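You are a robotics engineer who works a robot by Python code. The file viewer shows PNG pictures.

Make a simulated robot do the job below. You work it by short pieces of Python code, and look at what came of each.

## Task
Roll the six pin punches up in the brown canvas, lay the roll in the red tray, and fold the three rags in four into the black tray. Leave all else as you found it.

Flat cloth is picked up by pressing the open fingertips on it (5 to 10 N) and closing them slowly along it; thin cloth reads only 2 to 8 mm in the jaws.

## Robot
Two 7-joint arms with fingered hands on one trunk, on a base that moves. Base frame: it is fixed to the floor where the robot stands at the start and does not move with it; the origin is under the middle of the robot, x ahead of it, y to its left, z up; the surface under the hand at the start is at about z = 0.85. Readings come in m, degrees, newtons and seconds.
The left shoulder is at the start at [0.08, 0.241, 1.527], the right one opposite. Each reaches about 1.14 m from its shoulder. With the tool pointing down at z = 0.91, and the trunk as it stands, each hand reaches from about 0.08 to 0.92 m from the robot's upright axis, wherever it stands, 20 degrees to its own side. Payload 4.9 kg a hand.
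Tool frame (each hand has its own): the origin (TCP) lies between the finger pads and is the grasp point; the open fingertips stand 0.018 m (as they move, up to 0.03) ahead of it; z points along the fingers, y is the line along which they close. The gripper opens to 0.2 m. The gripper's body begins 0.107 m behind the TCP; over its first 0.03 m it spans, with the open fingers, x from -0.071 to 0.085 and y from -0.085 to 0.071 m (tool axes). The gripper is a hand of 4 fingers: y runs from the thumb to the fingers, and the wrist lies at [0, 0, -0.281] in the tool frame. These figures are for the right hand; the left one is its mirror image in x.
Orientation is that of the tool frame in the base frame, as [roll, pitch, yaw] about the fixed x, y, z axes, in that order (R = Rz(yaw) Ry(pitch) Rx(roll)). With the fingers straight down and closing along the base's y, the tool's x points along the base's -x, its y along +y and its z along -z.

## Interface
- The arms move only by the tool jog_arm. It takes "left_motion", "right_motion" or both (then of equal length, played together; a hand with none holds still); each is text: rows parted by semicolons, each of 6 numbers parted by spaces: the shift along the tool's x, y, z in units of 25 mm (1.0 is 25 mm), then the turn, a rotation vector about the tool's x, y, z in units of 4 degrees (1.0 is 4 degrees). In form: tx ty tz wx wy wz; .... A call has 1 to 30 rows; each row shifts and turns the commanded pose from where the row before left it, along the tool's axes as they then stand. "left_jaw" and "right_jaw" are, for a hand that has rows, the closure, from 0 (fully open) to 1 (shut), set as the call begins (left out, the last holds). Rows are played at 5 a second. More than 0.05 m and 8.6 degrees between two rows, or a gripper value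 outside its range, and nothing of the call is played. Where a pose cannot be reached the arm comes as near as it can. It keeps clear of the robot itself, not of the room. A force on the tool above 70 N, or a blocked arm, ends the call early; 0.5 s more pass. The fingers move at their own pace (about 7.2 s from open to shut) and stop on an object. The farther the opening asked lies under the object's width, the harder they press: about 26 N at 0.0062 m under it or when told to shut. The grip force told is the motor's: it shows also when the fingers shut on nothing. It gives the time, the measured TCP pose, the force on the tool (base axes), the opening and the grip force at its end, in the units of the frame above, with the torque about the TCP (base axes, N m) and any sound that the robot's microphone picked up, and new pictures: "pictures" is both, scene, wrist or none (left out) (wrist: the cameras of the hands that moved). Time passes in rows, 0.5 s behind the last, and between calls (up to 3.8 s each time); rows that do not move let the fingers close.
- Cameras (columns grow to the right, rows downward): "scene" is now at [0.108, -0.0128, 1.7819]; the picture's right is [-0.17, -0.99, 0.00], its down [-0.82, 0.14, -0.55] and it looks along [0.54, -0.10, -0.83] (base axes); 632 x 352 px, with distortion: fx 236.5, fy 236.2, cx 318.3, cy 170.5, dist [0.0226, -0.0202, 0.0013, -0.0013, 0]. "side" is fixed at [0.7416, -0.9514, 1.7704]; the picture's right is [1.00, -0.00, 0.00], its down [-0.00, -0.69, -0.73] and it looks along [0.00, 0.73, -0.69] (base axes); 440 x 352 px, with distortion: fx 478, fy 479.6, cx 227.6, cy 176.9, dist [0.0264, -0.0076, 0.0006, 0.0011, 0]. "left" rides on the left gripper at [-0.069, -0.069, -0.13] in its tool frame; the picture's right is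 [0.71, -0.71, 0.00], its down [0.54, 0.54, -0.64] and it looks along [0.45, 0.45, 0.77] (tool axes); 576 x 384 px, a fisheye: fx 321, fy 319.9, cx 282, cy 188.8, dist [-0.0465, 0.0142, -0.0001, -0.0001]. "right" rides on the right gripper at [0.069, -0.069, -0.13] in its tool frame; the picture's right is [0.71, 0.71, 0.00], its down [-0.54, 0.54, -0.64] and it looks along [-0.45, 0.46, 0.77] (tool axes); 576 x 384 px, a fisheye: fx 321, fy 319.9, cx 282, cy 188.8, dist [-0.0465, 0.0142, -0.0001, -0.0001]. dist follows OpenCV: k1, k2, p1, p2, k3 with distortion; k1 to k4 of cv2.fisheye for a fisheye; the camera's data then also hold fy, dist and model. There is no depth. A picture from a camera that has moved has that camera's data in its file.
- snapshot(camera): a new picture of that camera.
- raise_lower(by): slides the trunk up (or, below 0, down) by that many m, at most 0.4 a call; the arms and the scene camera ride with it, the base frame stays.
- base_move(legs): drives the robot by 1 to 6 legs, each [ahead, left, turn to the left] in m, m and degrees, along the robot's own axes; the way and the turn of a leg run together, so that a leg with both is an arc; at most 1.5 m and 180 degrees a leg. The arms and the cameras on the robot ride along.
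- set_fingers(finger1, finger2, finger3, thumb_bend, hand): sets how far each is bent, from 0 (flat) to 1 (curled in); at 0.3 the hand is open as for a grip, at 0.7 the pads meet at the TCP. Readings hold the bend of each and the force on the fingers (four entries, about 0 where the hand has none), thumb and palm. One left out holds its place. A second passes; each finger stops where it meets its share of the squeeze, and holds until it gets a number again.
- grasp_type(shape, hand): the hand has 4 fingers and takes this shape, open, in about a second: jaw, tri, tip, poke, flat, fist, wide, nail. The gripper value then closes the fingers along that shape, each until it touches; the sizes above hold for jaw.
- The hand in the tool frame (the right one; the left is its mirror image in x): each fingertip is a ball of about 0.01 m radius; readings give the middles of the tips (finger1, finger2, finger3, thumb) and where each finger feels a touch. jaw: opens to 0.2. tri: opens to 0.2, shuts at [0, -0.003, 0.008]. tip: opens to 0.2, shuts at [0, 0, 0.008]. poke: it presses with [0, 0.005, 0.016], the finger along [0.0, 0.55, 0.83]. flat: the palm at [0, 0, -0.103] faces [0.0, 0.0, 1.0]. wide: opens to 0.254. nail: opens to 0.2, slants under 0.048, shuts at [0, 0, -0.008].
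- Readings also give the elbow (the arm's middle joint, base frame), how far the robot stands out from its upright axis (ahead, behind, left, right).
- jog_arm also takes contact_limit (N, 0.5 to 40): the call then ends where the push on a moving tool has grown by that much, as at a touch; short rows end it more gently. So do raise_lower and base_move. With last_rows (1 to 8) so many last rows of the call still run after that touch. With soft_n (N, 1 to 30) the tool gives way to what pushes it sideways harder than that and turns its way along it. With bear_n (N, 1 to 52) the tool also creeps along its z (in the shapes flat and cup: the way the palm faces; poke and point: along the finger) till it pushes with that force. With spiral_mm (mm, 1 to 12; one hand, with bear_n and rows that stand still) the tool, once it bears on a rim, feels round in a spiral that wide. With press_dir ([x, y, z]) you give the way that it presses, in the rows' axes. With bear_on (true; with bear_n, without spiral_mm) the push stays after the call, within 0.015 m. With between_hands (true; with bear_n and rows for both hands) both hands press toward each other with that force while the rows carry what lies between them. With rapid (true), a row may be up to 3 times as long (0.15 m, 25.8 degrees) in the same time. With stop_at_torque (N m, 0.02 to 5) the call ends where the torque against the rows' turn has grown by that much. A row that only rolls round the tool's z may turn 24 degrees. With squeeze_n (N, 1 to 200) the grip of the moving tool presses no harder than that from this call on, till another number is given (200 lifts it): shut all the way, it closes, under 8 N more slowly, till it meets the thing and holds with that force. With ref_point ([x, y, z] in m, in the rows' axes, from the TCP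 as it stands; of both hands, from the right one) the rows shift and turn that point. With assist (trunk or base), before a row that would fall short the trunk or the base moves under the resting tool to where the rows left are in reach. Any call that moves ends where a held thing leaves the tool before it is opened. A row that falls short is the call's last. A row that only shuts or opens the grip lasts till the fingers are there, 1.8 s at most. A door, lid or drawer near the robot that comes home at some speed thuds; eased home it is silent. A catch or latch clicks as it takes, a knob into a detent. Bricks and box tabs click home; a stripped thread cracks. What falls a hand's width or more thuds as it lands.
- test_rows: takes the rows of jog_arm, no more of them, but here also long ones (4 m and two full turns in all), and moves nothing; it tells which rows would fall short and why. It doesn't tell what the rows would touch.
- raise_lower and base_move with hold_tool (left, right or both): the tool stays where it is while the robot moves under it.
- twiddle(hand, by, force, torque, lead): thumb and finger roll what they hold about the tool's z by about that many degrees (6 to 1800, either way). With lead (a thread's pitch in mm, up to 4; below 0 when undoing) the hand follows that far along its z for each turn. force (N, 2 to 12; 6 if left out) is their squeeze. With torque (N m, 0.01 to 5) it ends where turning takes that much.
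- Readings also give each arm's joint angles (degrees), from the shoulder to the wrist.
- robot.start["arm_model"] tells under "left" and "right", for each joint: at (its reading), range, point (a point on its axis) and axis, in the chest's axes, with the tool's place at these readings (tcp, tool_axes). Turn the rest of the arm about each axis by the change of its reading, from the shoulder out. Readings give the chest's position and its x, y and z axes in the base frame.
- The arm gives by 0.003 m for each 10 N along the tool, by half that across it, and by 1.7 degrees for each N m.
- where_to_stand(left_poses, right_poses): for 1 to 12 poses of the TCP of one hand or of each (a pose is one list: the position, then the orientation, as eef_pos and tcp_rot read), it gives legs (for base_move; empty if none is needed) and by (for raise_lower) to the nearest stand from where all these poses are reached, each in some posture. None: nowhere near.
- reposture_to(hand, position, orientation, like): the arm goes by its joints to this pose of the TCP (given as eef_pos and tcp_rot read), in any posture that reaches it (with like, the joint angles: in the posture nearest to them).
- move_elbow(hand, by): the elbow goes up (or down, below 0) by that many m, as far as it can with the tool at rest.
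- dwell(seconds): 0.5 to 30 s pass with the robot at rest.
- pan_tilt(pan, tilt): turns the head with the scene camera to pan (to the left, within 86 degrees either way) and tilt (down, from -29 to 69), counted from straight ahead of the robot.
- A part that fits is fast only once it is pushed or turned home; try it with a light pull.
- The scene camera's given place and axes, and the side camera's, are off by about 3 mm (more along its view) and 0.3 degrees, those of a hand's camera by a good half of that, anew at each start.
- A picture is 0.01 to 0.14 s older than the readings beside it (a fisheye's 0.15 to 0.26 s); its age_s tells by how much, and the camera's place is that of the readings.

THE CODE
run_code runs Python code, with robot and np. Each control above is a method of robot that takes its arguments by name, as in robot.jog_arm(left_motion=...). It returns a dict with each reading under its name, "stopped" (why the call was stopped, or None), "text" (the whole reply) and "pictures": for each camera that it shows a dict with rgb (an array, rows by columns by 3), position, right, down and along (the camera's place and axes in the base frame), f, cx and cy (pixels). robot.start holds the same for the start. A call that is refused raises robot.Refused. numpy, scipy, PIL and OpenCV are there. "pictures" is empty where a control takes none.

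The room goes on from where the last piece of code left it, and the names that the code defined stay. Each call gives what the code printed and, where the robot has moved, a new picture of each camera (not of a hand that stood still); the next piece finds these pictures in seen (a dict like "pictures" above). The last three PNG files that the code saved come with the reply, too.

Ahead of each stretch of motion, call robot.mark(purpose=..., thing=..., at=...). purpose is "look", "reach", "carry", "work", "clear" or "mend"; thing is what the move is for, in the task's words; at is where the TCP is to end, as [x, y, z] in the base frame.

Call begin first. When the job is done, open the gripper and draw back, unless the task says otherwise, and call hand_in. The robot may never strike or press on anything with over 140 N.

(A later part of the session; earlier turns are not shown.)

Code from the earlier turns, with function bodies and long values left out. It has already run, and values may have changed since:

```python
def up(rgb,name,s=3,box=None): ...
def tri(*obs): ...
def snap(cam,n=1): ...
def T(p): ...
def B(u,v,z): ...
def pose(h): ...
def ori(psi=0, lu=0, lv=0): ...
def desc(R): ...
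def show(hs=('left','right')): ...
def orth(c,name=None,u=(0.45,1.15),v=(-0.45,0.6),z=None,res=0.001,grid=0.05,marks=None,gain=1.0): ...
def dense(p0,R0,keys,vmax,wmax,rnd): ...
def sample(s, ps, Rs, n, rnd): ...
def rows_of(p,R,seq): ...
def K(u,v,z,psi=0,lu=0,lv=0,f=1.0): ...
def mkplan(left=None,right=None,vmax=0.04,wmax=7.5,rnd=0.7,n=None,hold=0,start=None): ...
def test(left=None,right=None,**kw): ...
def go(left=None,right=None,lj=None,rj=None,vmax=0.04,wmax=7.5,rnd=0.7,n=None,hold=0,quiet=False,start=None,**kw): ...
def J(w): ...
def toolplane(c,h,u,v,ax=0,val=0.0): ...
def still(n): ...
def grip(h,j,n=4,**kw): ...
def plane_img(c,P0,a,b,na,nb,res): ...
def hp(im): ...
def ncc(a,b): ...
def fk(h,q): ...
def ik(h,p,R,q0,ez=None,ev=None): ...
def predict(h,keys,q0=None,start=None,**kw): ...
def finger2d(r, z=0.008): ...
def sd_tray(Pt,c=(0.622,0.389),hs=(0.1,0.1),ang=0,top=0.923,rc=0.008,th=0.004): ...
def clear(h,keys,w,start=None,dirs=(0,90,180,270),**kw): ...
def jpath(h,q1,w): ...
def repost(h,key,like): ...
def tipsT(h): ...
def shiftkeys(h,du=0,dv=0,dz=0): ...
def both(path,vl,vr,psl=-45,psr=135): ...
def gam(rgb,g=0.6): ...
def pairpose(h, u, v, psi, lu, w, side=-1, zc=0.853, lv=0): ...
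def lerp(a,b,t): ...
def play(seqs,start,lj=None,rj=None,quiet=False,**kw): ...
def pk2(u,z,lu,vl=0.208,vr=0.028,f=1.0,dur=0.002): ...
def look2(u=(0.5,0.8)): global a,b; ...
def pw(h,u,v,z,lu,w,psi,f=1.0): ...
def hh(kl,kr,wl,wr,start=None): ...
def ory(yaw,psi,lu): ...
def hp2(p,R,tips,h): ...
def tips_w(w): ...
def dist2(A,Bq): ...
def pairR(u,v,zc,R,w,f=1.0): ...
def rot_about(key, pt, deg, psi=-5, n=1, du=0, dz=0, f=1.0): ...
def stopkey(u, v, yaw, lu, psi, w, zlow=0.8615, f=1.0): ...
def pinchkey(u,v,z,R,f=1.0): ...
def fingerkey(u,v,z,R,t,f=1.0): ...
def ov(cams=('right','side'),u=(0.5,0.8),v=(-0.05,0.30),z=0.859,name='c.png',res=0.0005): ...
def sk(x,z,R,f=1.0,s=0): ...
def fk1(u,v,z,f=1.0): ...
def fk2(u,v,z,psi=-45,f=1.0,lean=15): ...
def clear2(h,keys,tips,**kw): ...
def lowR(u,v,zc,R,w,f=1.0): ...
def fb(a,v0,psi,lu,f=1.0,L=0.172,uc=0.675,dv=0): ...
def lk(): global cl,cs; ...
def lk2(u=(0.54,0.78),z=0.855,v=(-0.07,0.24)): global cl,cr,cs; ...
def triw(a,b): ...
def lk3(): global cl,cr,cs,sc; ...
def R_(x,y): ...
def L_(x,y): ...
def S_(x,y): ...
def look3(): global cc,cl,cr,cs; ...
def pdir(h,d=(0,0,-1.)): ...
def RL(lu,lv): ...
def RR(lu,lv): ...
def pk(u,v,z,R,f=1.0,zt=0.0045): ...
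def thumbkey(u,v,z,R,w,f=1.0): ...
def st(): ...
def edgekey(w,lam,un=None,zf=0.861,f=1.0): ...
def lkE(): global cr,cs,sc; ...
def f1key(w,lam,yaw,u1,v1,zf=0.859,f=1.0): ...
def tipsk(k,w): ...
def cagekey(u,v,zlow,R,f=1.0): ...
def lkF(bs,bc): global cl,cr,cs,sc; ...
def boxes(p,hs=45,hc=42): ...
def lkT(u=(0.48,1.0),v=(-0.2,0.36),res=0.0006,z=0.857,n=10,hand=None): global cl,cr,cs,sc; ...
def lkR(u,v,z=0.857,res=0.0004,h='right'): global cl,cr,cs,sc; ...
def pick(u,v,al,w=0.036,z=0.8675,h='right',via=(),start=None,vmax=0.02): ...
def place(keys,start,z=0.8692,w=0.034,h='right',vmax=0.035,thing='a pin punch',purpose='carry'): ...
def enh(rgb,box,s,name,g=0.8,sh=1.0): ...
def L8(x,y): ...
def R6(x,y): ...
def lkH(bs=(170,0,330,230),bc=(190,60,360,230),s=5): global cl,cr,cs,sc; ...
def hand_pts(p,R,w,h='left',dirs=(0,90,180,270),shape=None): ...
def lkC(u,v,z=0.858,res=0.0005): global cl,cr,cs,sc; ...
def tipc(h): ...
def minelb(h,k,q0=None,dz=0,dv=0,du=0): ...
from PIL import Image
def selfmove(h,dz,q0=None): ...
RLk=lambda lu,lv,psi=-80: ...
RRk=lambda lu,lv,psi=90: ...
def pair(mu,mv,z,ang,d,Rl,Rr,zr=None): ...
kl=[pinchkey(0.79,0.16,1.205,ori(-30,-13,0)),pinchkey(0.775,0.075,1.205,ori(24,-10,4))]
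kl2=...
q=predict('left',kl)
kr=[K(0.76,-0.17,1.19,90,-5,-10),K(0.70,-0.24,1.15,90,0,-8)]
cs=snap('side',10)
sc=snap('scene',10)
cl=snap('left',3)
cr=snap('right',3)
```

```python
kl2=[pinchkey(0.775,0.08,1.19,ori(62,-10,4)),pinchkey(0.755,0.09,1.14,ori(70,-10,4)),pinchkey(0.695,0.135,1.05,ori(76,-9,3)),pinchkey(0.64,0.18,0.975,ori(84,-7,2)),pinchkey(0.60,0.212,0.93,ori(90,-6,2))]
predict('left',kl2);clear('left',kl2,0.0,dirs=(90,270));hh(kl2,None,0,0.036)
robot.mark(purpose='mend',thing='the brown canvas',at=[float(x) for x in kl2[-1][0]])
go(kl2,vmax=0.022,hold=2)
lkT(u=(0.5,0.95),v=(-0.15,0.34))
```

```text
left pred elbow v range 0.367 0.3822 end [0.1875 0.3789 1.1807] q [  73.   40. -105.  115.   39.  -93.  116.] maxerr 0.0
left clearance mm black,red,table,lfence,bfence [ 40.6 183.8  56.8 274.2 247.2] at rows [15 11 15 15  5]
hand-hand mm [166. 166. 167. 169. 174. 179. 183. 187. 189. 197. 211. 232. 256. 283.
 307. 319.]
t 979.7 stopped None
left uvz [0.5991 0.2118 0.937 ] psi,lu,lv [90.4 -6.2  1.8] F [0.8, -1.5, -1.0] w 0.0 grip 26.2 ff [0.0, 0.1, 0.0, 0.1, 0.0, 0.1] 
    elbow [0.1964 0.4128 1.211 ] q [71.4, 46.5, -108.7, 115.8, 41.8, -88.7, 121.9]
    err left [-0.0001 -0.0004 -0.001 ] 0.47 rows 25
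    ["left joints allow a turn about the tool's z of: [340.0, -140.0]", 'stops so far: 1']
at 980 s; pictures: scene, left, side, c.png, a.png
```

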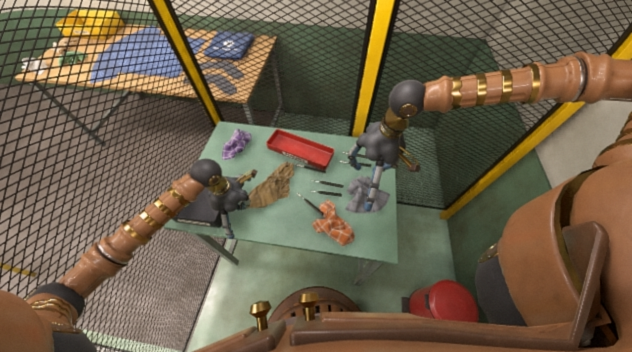

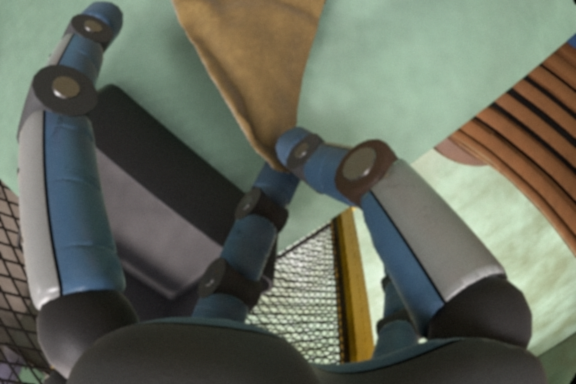

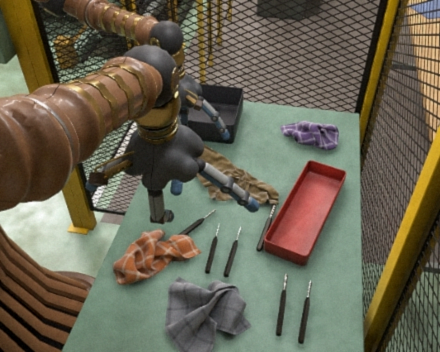

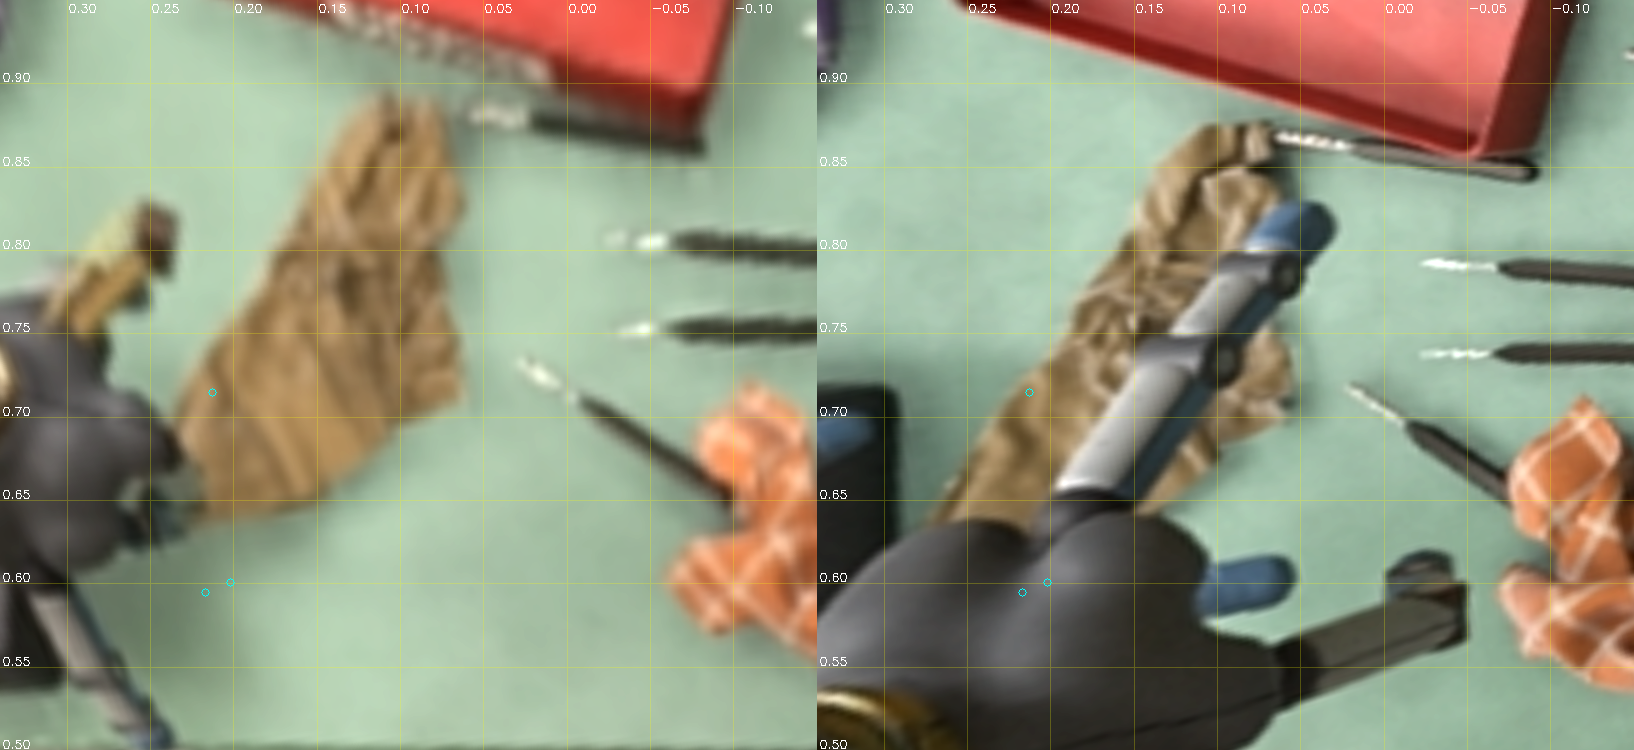

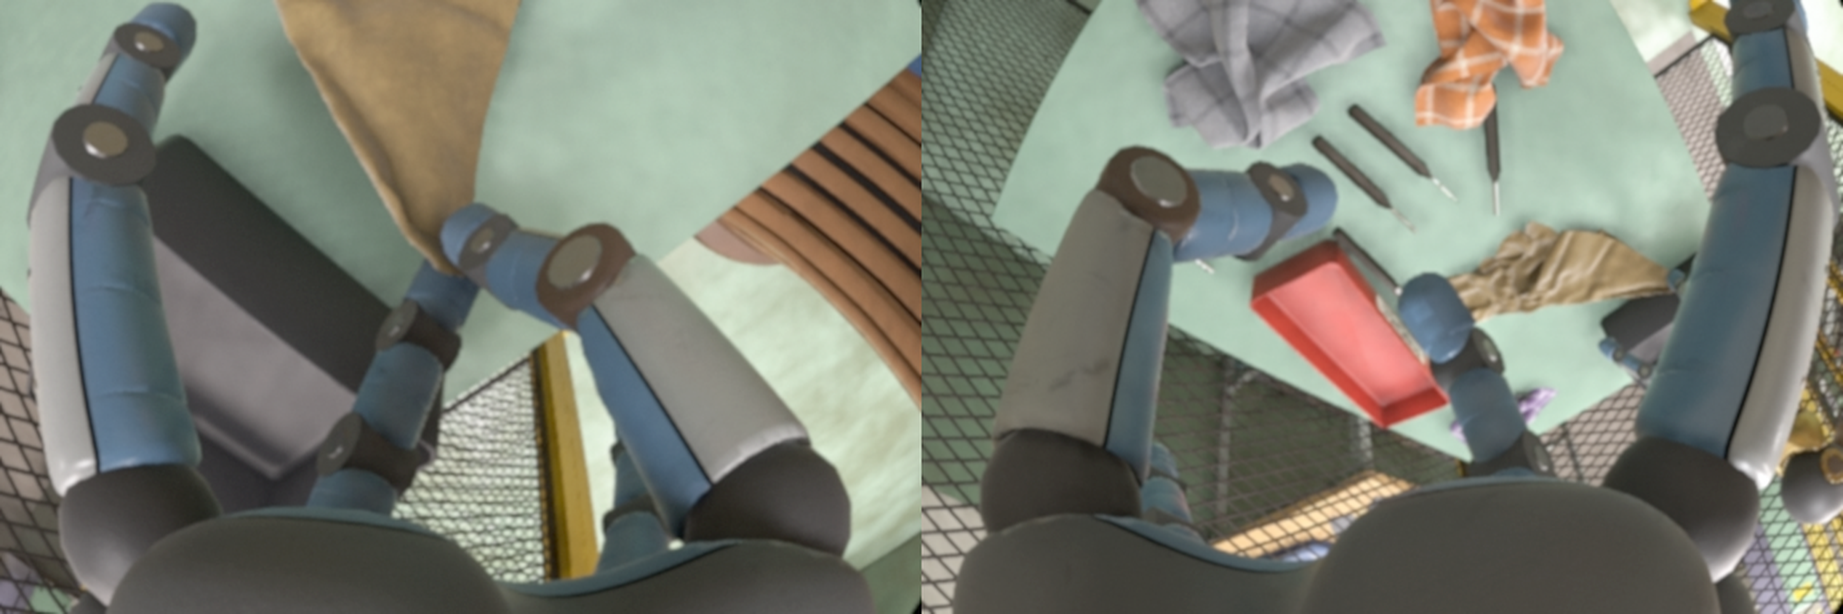

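```python
kr=[K(0.70,-0.06,1.03,90,0,-12),K(0.70,0.05,0.93,90,0,-13)]
hh(None,kr+[pinchkey(0.708,0.068,0.86,ori(90,0,-12))],0.0,0.036);clear('right',kr,0.036,dirs=(90,270))
```

```text
hand-hand mm [304. 276. 241. 206. 172. 140. 111.  88.  73.  58.  49.  57.  64.]
right clearance mm black,red,table,lfence,bfence [181.2 169.1  54.4 446.3 375. ] at rows [10  9 10 10  9]
at 980 s; pictures: none, as the robot has not moved
```

```python
robot.mark(purpose='reach',thing='the brown canvas',at=[float(x) for x in B(0.708,0.066,0.868)])
kr=[K(0.70,-0.06,1.03,90,0,-10),K(0.70,0.05,0.93,90,0,-9)]
go(right=kr,vmax=0.035,hold=2,rj=J(0.044))
cr2=snap('right',8);cs=snap('side',8)
up(gam(cr2['rgb'],0.8),'a.png',2.2)
Image.fromarray(orth(cr2,None,u=(0.62,0.82),v=(0.0,0.2),z=0.858,res=0.00025,gain=1.2,grid=0.02)).save('b.png')
enh(cs['rgb'],(180,140,290,228),9,'c.png')
```

```text
t 983.6 stopped None
right uvz [0.7006 0.0481 0.9288] psi,lu,lv [90.1  0.1 -9. ] F [2.0, 0.5, -0.7] w 0.0449 grip 0.1 ff [0.0, 0.0, 0.0, 0.0, 0.1, 0.1] 
    elbow [ 0.727  -0.3761  1.377 ] q [25.1, 72.6, -116.3, 98.8, 65.1, -59.3, 11.1]
    err right [ 0.0006 -0.0019 -0.0012] 0.14 rows 15
    ["right joints allow a turn about the tool's z of: [200.0, -190.0]", 'stops so far: 1']
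at 984 s; pictures: scene, right, side, a.png, b.png, c.png
```

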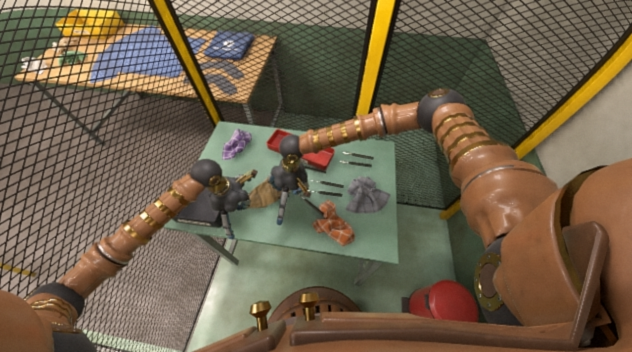

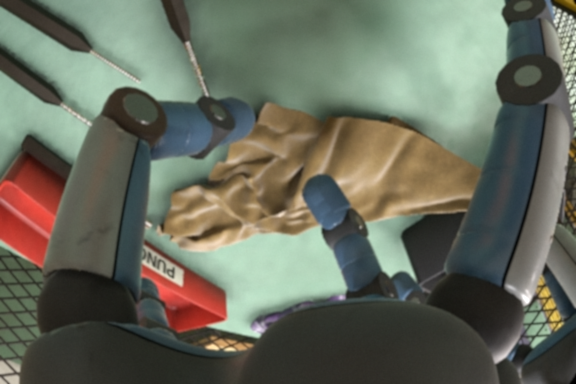

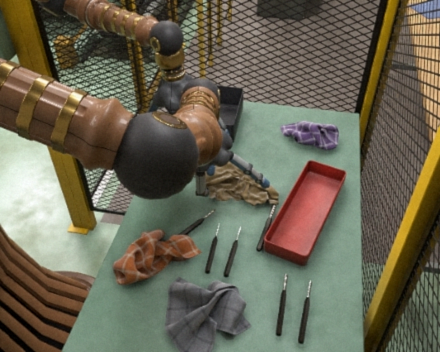

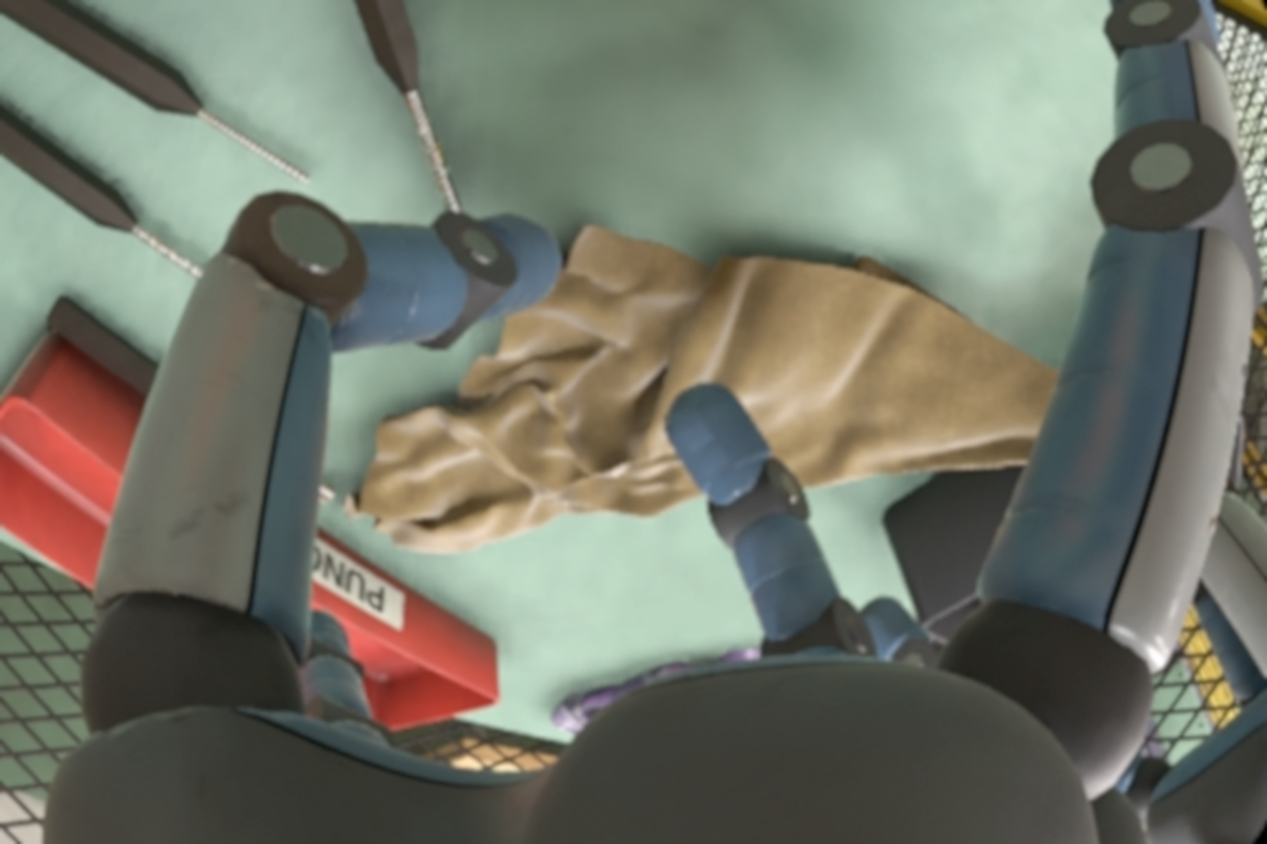

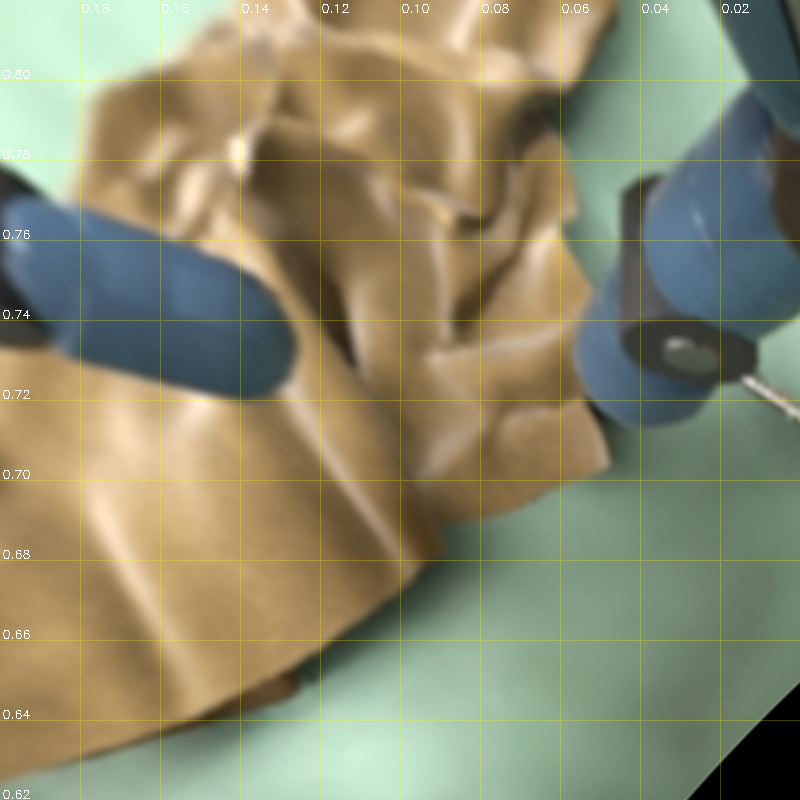

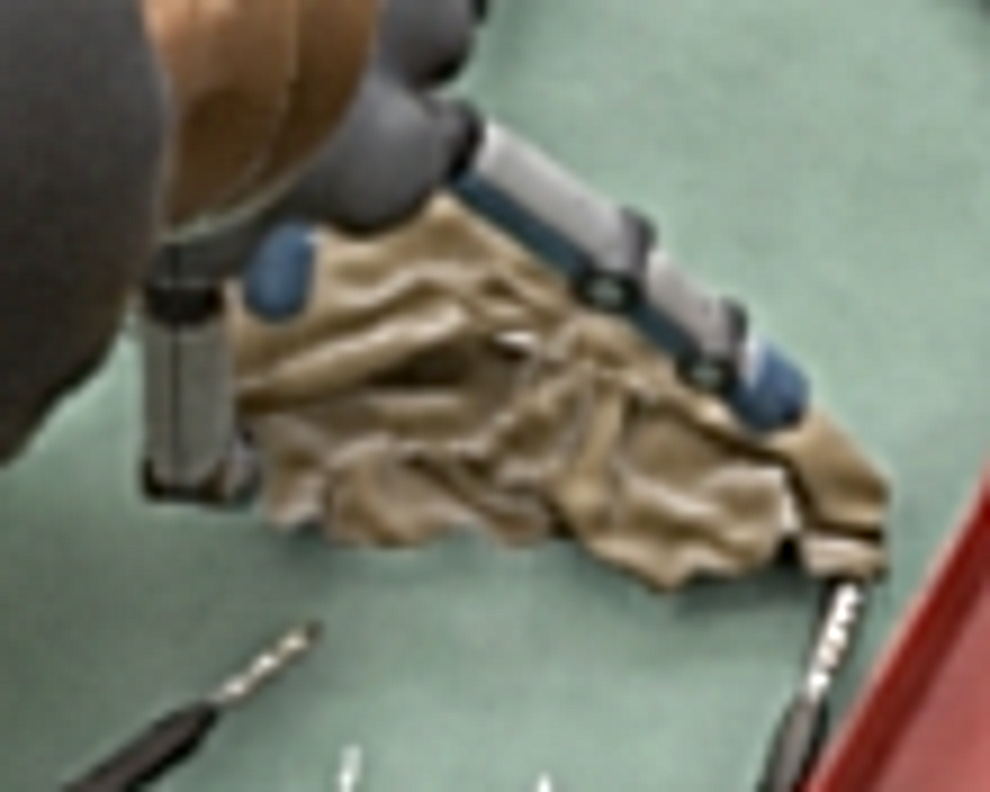

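```python
R2=ori(90,0,-5)
k2=pinchkey(0.713,0.063,0.8612,R2,0.5)
clear('right',[k2],0.04,dirs=(90,270));hh(None,[k2],0,0.0)
go(right=[k2],vmax=0.018,hold=1,rj=J(0.040))
print(np.round(tipsT('right'),4))
grip('right',1.0,8,bear_n=6,press_dir=pdir('right'))
cr2=snap('right',4);up(gam(cr2['rgb'],0.8),'a.png',2)
```

```text
right clearance mm black,red,table,lfence,bfence [149.  151.4  -2.9 425.  362. ] at rows [4 4 4 4 4]
hand-hand mm [41. 43. 50. 58. 61.]
t 986.1 stopped None
right uvz [0.7125 0.0612 0.8707] psi,lu,lv [89.7  0.1 -4.1] F [-0.4, -1.3, 5.7] w 0.0409 grip 0.1 ff [0.0, 0.0, 0.1, 0.0, 6.3, 0.1] 
    elbow [ 0.7149 -0.3264  1.349 ] q [18.4, 68.9, -117.0, 87.0, 67.1, -59.6, 7.5]
    err right [-0.0005 -0.0011  0.0015] 0.95 rows 10
    ["right joints allow a turn about the tool's z of: [200.0, -180.0]", 'stops so far: 1']
[[0.5665 0.0613 0.8837]
 [0.7129 0.0903 0.8654]
 [0.8593 0.0595 0.8835]
 [0.7127 0.0335 0.8616]]
t 989.6 stopped None
right uvz [0.713  0.0624 0.873 ] psi,lu,lv [89.8 -0.1 -4.7] F [0.8, -1.1, 6.0] w 0.0 grip 25.9 ff [0.0, 0.1, 0.0, 0.1, 0.1, 0.1] 
    elbow [ 0.7154 -0.3294  1.35  ] q [18.8, 68.9, -116.9, 87.5, 66.7, -59.3, 7.7]
   tips [[0.1153, -0.0001, 0.0073], [0.001, 0.009, 0.0121], [-0.116, 0.0003, 0.0065], [0.0, -0.0066, 0.0094]]
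at 990 s; pictures: scene, right, side, a.png
```

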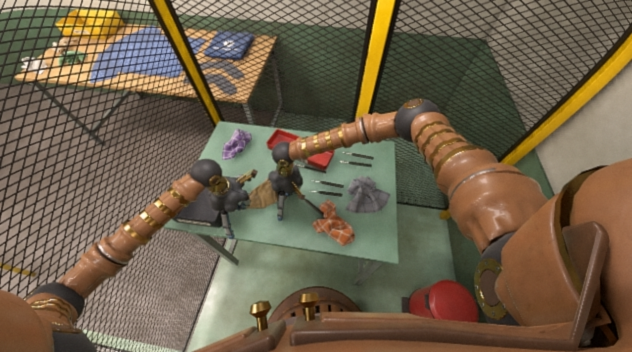

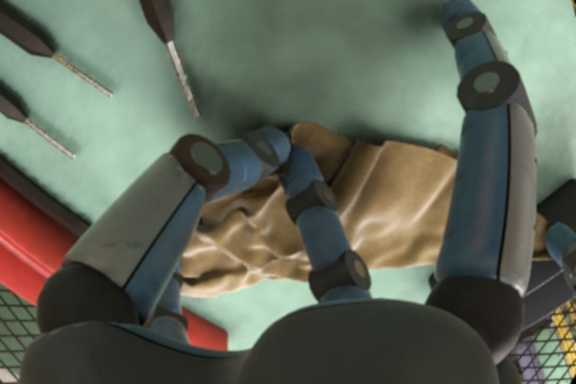

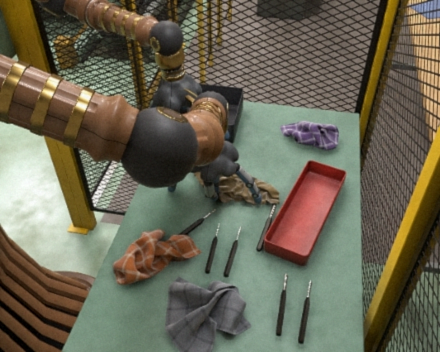

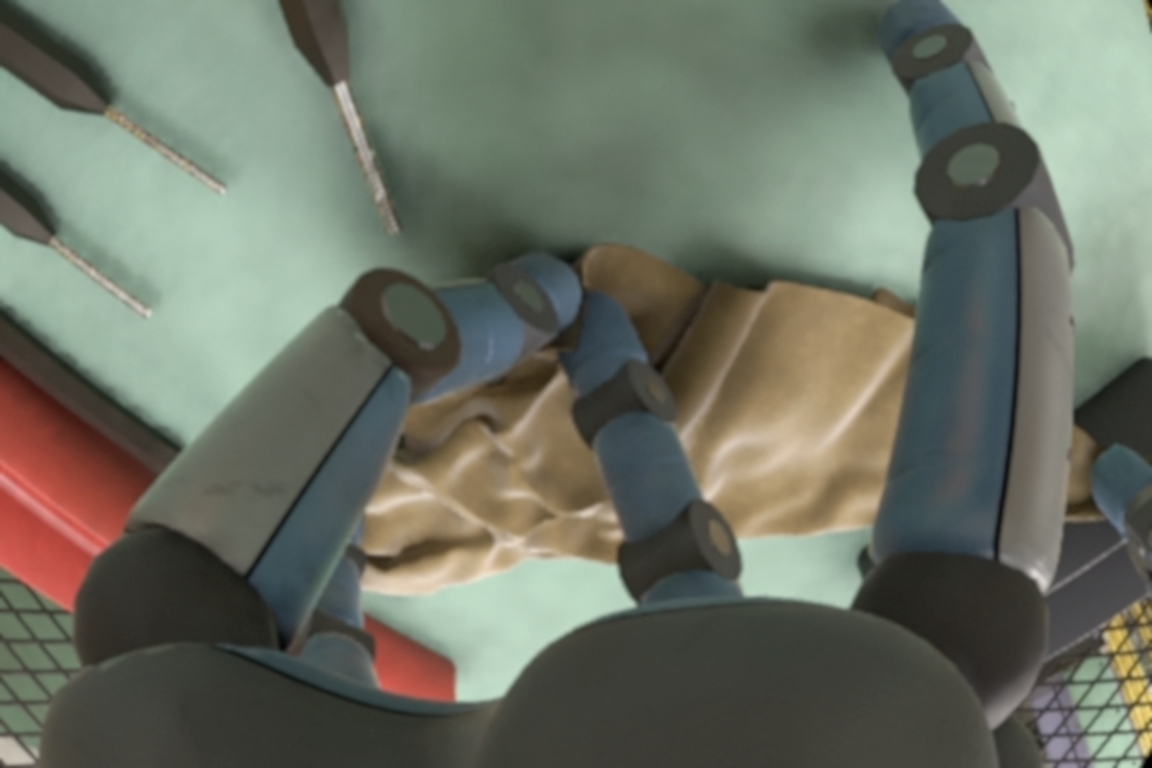

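```python
P=[pair(0.662,0.137,0.965,122,0.183,ori(90,-6,4),ori(90,-2,-10),0.93),
   pair(0.70,0.135,1.07,105,0.183,ori(90,-9,6),ori(90,-6,-16)),
   pair(0.76,0.133,1.16,93,0.183,ori(90,-12,6),ori(90,-10,-20)),
   pair(0.80,0.13,1.185,90,0.183,ori(90,-13,6),ori(90,-10,-20))]
kl=[p[0] for p in P];kr=[p[1] for p in P]
hh(kl,kr,0,0);q=predict('left',kl);predict('right',kr)
```

```text
hand-hand mm [58. 56. 57. 61. 68. 66. 64. 65. 67. 69. 69.]
left pred elbow v range 0.4158 0.4447 end [0.3844 0.4359 1.3423] q [ 43.  64. -74. 102.  64. -95. 123.] maxerr 0.0
right pred elbow v range -0.4694 -0.3357 end [ 0.7373 -0.4694  1.5167] q [  37.   89. -100.  113.   73.  -62.    8.] maxerr 0.0
at 990 s; pictures: none, as the robot has not moved
```

```python
robot.mark(purpose='mend',thing='the brown canvas',at=[float(x) for x in kl[-1][0]])
go(kl,kr,vmax=0.018,hold=2)
cs=snap('side',10);sc=snap('scene',10);cl=snap('left',3);cr=snap('right',3)
enh(cs['rgb'],(170,40,330,230),5,'b.png');enh(sc['rgb'],(210,100,340,210),8,'c.png')
up(np.hstack([gam(cl['rgb'],0.75),gam(cr['rgb'],0.75)]),'a.png',1.6)
```

```text
t 995.3 stopped None
left uvz [0.7996 0.2219 1.1924] psi,lu,lv [ 89.9 -12.7   5.9] F [0.0, -0.9, -1.0] w 0.0 grip 25.3 ff [0.1, 0.1, 0.1, 0.0, 0.1, 0.1] 
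    elbow [0.3838 0.4326 1.336 ] q [43.3, 63.1, -73.1, 103.5, 63.6, -96.9, 122.8]
right uvz [0.7988 0.0347 1.1901] psi,lu,lv [ 90.1 -10.1 -20.2] F [0.5, -1.9, -1.3] w 0.0 grip 26.1 ff [0.0, 0.0, 0.0, 0.1, 0.0, 0.0] 
    elbow [ 0.7386 -0.4736  1.519 ] q [37.8, 89.8, -99.9, 114.5, 72.3, -62.1, 9.2]
    err left [ 0.0014 -0.0004 -0.0004] 0.3 rows 24
    err right [ 0.0001 -0.0011 -0.0023] 0.24 rows 24
    ["left joints allow a turn about the tool's z of: [300.0, -60.0]", "right joints allow a turn about the tool's z of: [200.0, -190.0]", 'stops so far: 1']
at 996 s; pictures: scene, right, left, side, b.png, c.png, a.png
```

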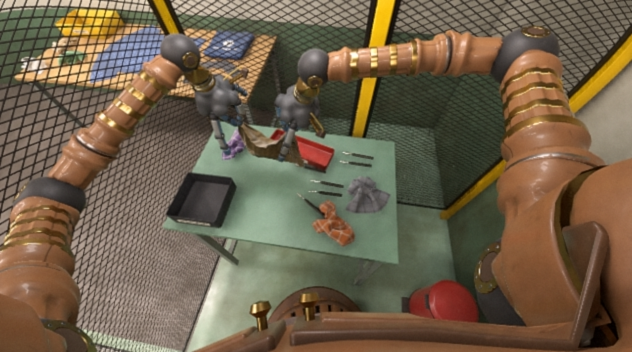

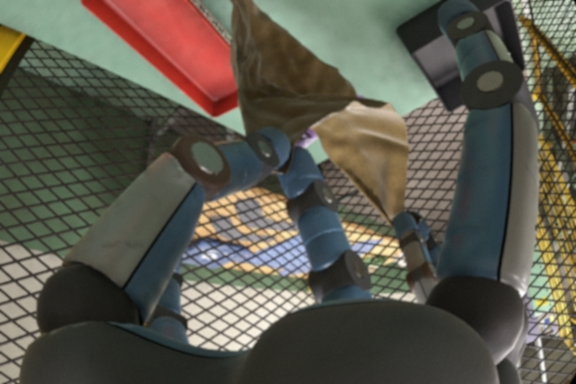

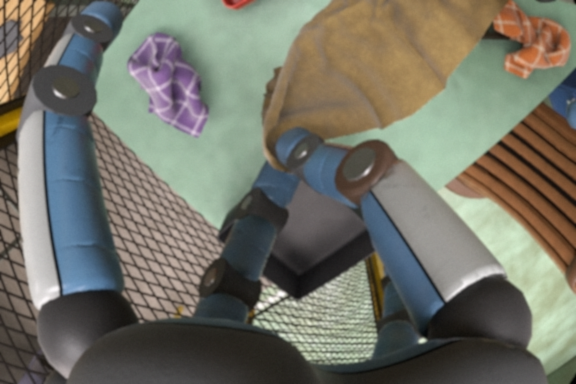

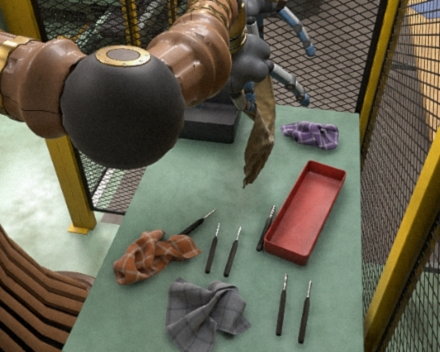

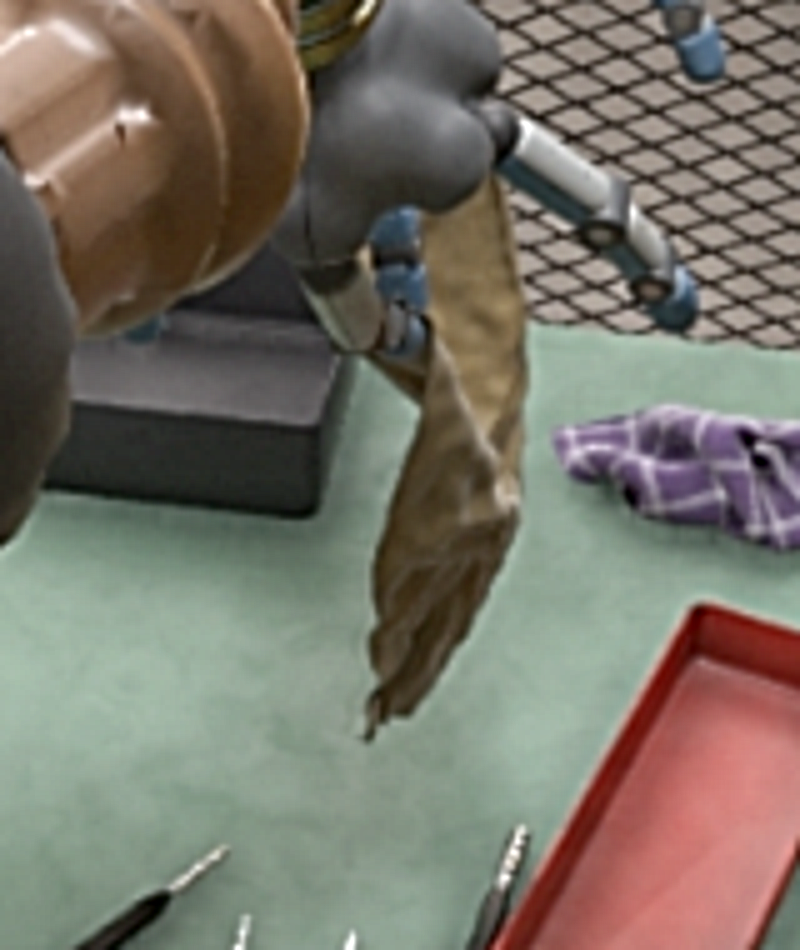

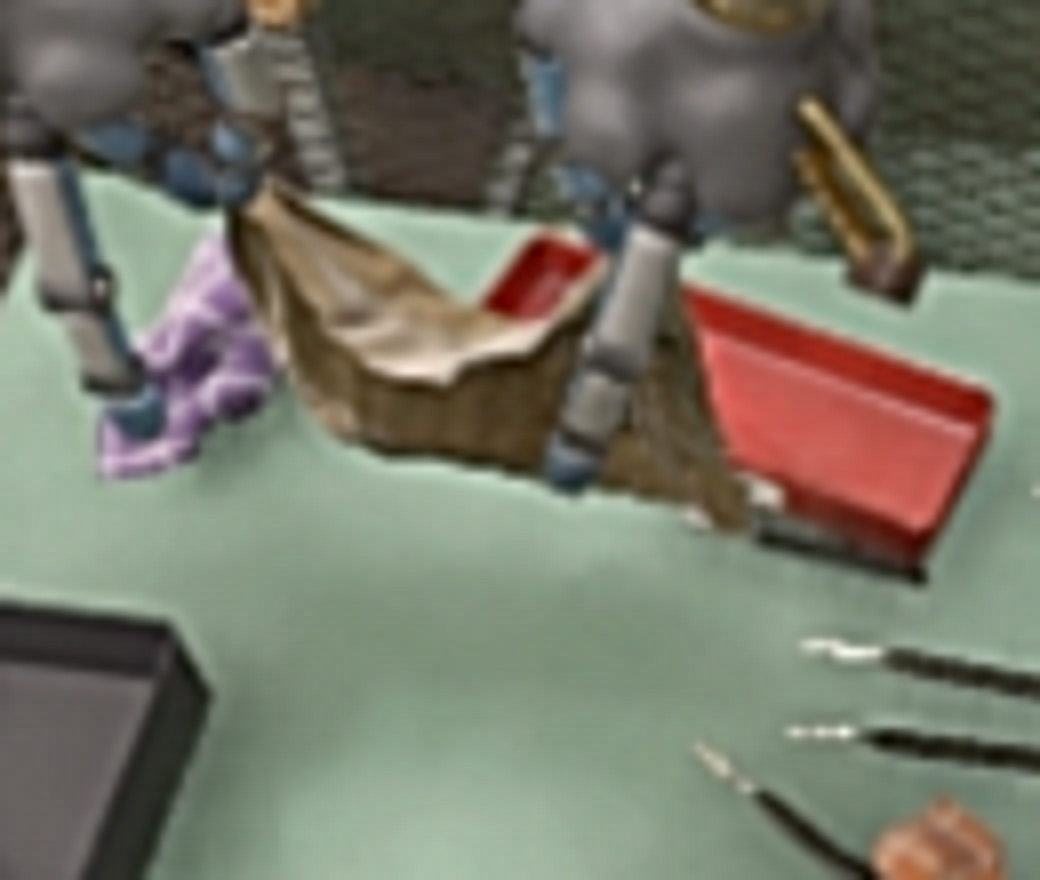

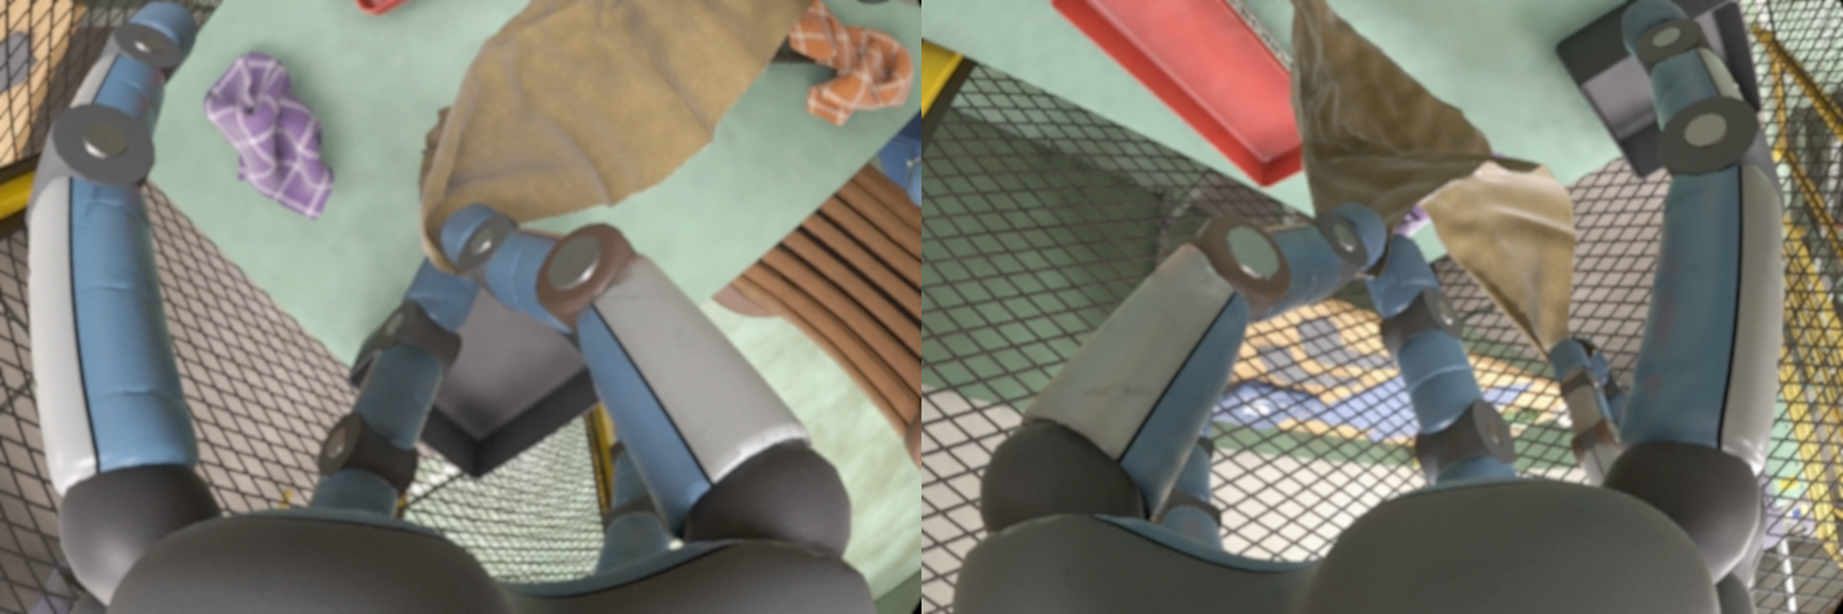

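```python
p,e=tri((sc,265.6,148.1),(cl,447,87.5),(cr,386.5,102));print('sag',T(p),e)
a=B(*tipc('left')) if len(tipc('left'))==3 else None
print(tipc('left'),tipc('right'))
L=np.array(tipc('left'));Rr=np.array(tipc('right'));s=T(p)
print(np.linalg.norm(L-s)+np.linalg.norm(Rr-s))
p,e=tri((cs,243.6,188.4),(sc,302.5,166.3));print('C3',T(p),e)
p,e=tri((sc,252,154),(cl,277,69));print('C4?',T(p),e)
cl=snap('left',8);enh(cl['rgb'],(240,0,520,180),4,'a.png')
cr=snap('right',8);enh(cr['rgb'],(210,0,440,230),4,'b.png',g=0.6)
```

```text
sag [0.7533 0.117  1.1267] [0.0066, 0.0032, 0.0053]
[0.7992 0.2191 1.182 ] [0.7999 0.0402 1.1803]
0.22946480628905758
C3 [0.7981 0.0055 0.9675] [0.0054, 0.0054]
C4? [0.8352 0.2255 0.9723] [0.0087, 0.0087]
at 996 s; pictures: a.png, b.png
```

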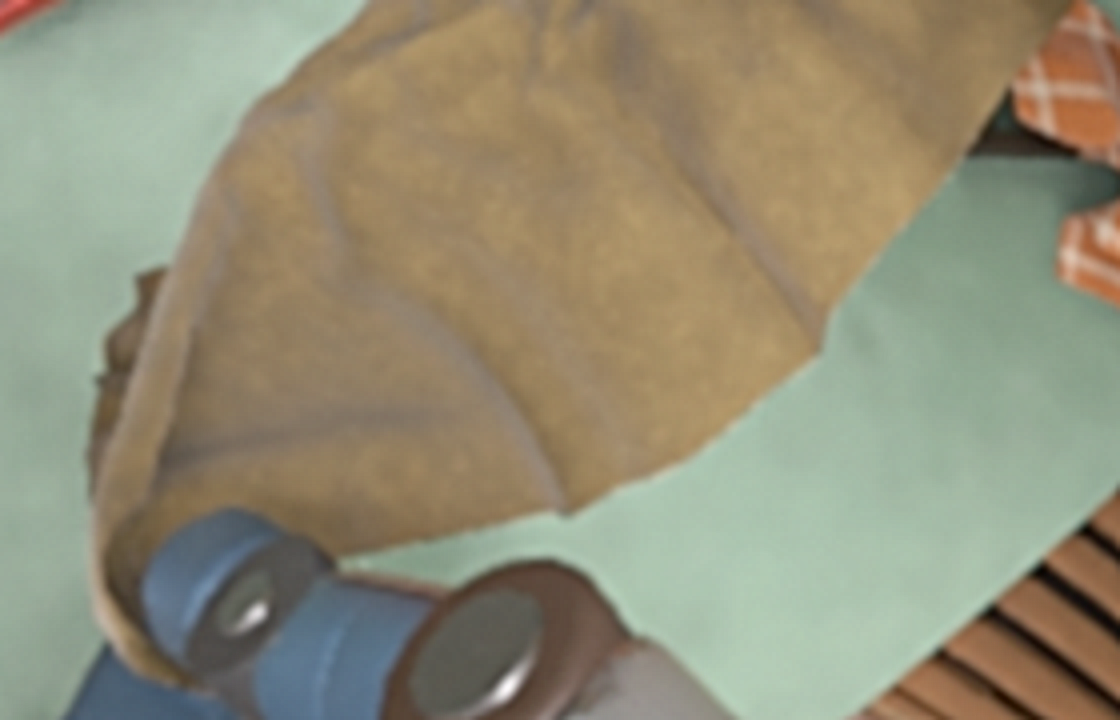

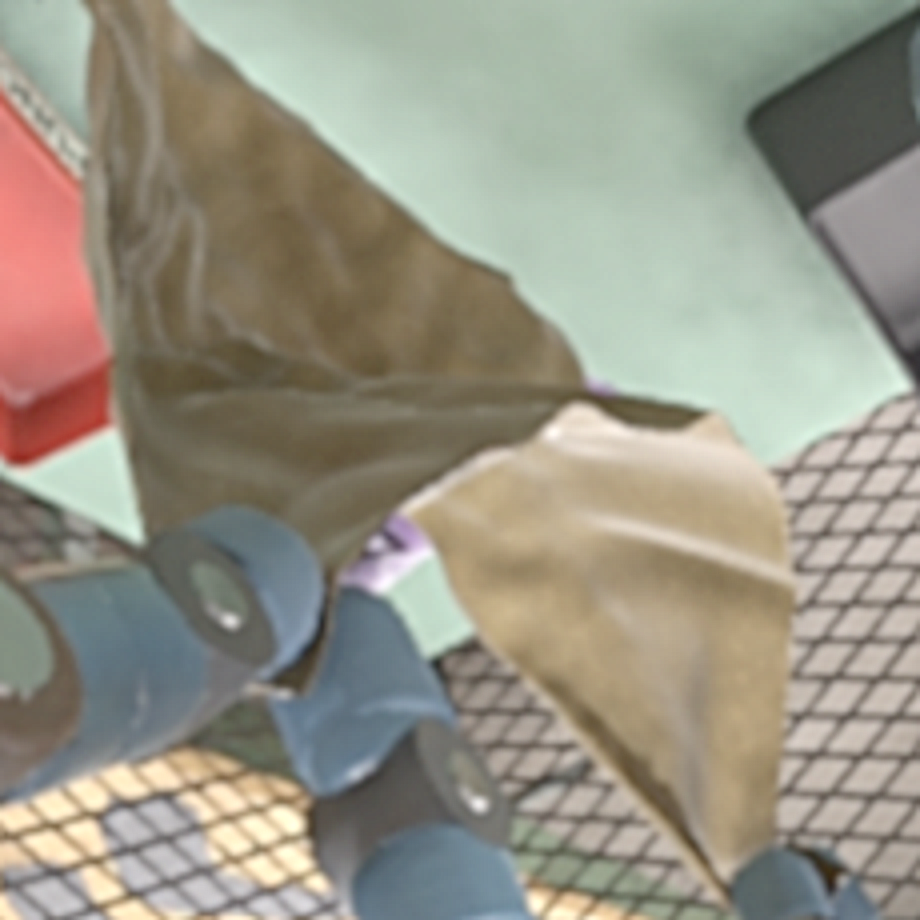

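```python
P0=robot.start['pictures'];print(P0.keys())
Image.fromarray(np.hstack([orth(P0[c],None,u=(0.45,1.0),v=(-0.3,0.35),z=0.853,res=0.0008,gain=1.2,grid=0.05) for c in ('scene','side')])).save('c.png')
```

```text
dict_keys(['scene', 'right', 'left', 'side'])
at 996 s; pictures: c.png
```

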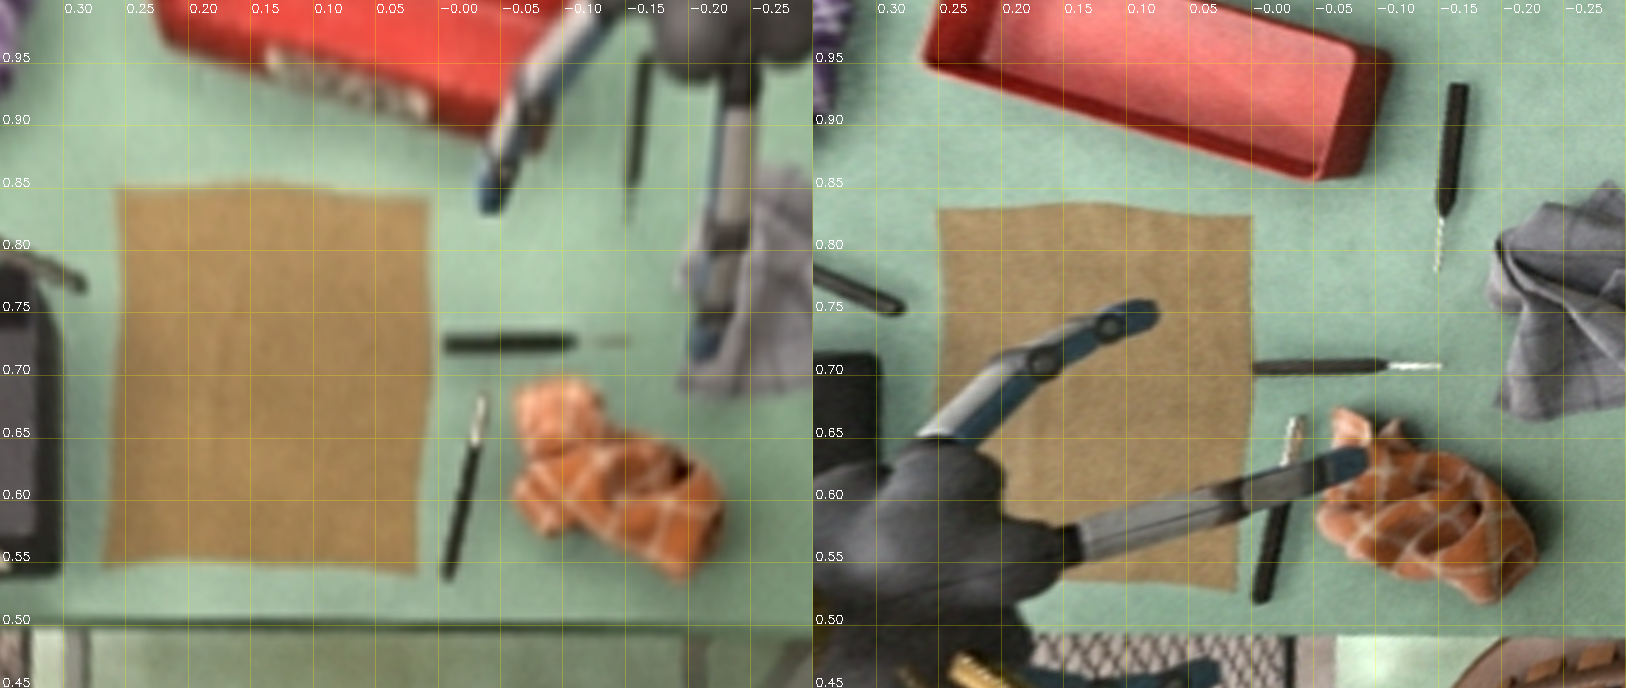

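```python
p1,e=tri((sc,255.6,146.3),(cl,381,129),(cr,387.5,104));print(T(p1),e)
p2,e=tri((sc,265.6,148.1),(cl,445,87.5),(cr,353.7,101));print(T(p2),e)
pts=np.array([L,T(p1),T(p2),Rr]);d=np.linalg.norm(np.diff(pts,axis=0),axis=1);print(d,d.sum())
```

```text
[0.7623 0.1656 1.1027] [0.0119, 0.013, 0.0153]
[0.7621 0.1149 1.1198] [0.0116, 0.0116, 0.0187]
[0.10252975 0.05350645 0.10329172] 0.2593279227940838
at 996 s; pictures: none, as the robot has not moved
```

```python
P=[pair(0.76,0.10,1.17,55,0.205,ori(55,-10,6),ori(72,-8,-14)),
   pair(0.71,0.04,1.15,20,0.22,ori(22,-8,6),ori(55,-8,-10)),
   pair(0.685,0.01,1.13,0,0.228,ori(2,-4,6),ori(45,-8,-8))]
kl=[p[0] for p in P];kr=[p[1] for p in P]
hh(kl,kr,0,0);ql=predict('left',kl);qr=predict('right',kr)
P2=[pair(0.685,0.025,1.075,0,0.24,ori(2,-4,6),ori(45,-6,-8)),
    pair(0.685,0.10,1.0,0,0.24,ori(2,-3,5),ori(48,-4,-9)),
    pair(0.685,0.18,0.928,0,0.24,ori(2,-2,4),ori(52,-2,-10)),
    pair(0.685,0.235,0.888,0,0.24,ori(2,0,3),ori(55,0,-10))]
kl2=[p[0] for p in P2];kr2=[p[1] for p in P2];s={'left':kl[-1][:2],'right':kr[-1][:2]}
hh(kl2,kr2,0,0,start=s);hh(kl2,kr2,0.034,0.034,start=s);predict('left',kl2,q0=ql,start=s);predict('right',kr2,q0=qr,start=s)
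clear('left',kl2,0.0,start=s);clear('right',kr2,0.0,start=s);clear('right',kr2,0.034,start=s)
test(kl+kl2,kr+kr2)
```

```text
hand-hand mm [68. 66. 67. 70. 75. 77. 76. 76. 80. 85. 84. 83. 85. 86.]
left pred elbow v range 0.3446 0.4313 end [0.4997 0.3446 1.3785] q [ 23.  70. -85.  96.  71. -90.  55.] maxerr 0.0
right pred elbow v range -0.47 -0.3838 end [ 0.7452 -0.3838  1.4461] q [  26.   81. -103.  134.   63.  -85.   82.] maxerr 0.0
hand-hand mm [88. 91. 93. 93. 93. 91. 90. 89. 88. 88. 88.]
hand-hand mm [88. 91. 93. 93. 93. 91. 90. 89. 87. 84. 83.]
left pred elbow v range 0.345 0.3758 end [0.4287 0.3726 1.3006] q [ 33.  60. -96.  69.  66. -74.  25.] maxerr 0.0
right pred elbow v range -0.3813 -0.1907 end [ 0.6637 -0.1907  1.3186] q [  -1.   64. -107.   83.   61.  -62.   57.] maxerr 0.0
left clearance mm black,red,table,lfence,bfence [ 51.2  86.6  20.9 172.7 251. ] at rows [10 10 10 10 10]
right clearance mm black,red,table,lfence,bfence [ 14.2 216.2  15.3 240.7 434.9] at rows [10  7 10 10 10]
right clearance mm black,red,table,lfence,bfence [  2.5 216.2  22.7 240.7 434.9] at rows [10  7 10 10 10]
22 rows: every row is in reach
left fingertips at the last pose, as now bent (base frame): [[0.818, -0.028, 0.896], [0.841, 0.09, 0.885], [0.851, 0.2, 0.884], [0.826, 0.087, 0.886]]
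right fingertips at the last pose, as now bent (base frame): [[0.515, 0.211, 0.901], [0.603, 0.139, 0.884], [0.678, 0.048, 0.878], [0.592, 0.125, 0.886]]
at 996 s; pictures: scene, side
```

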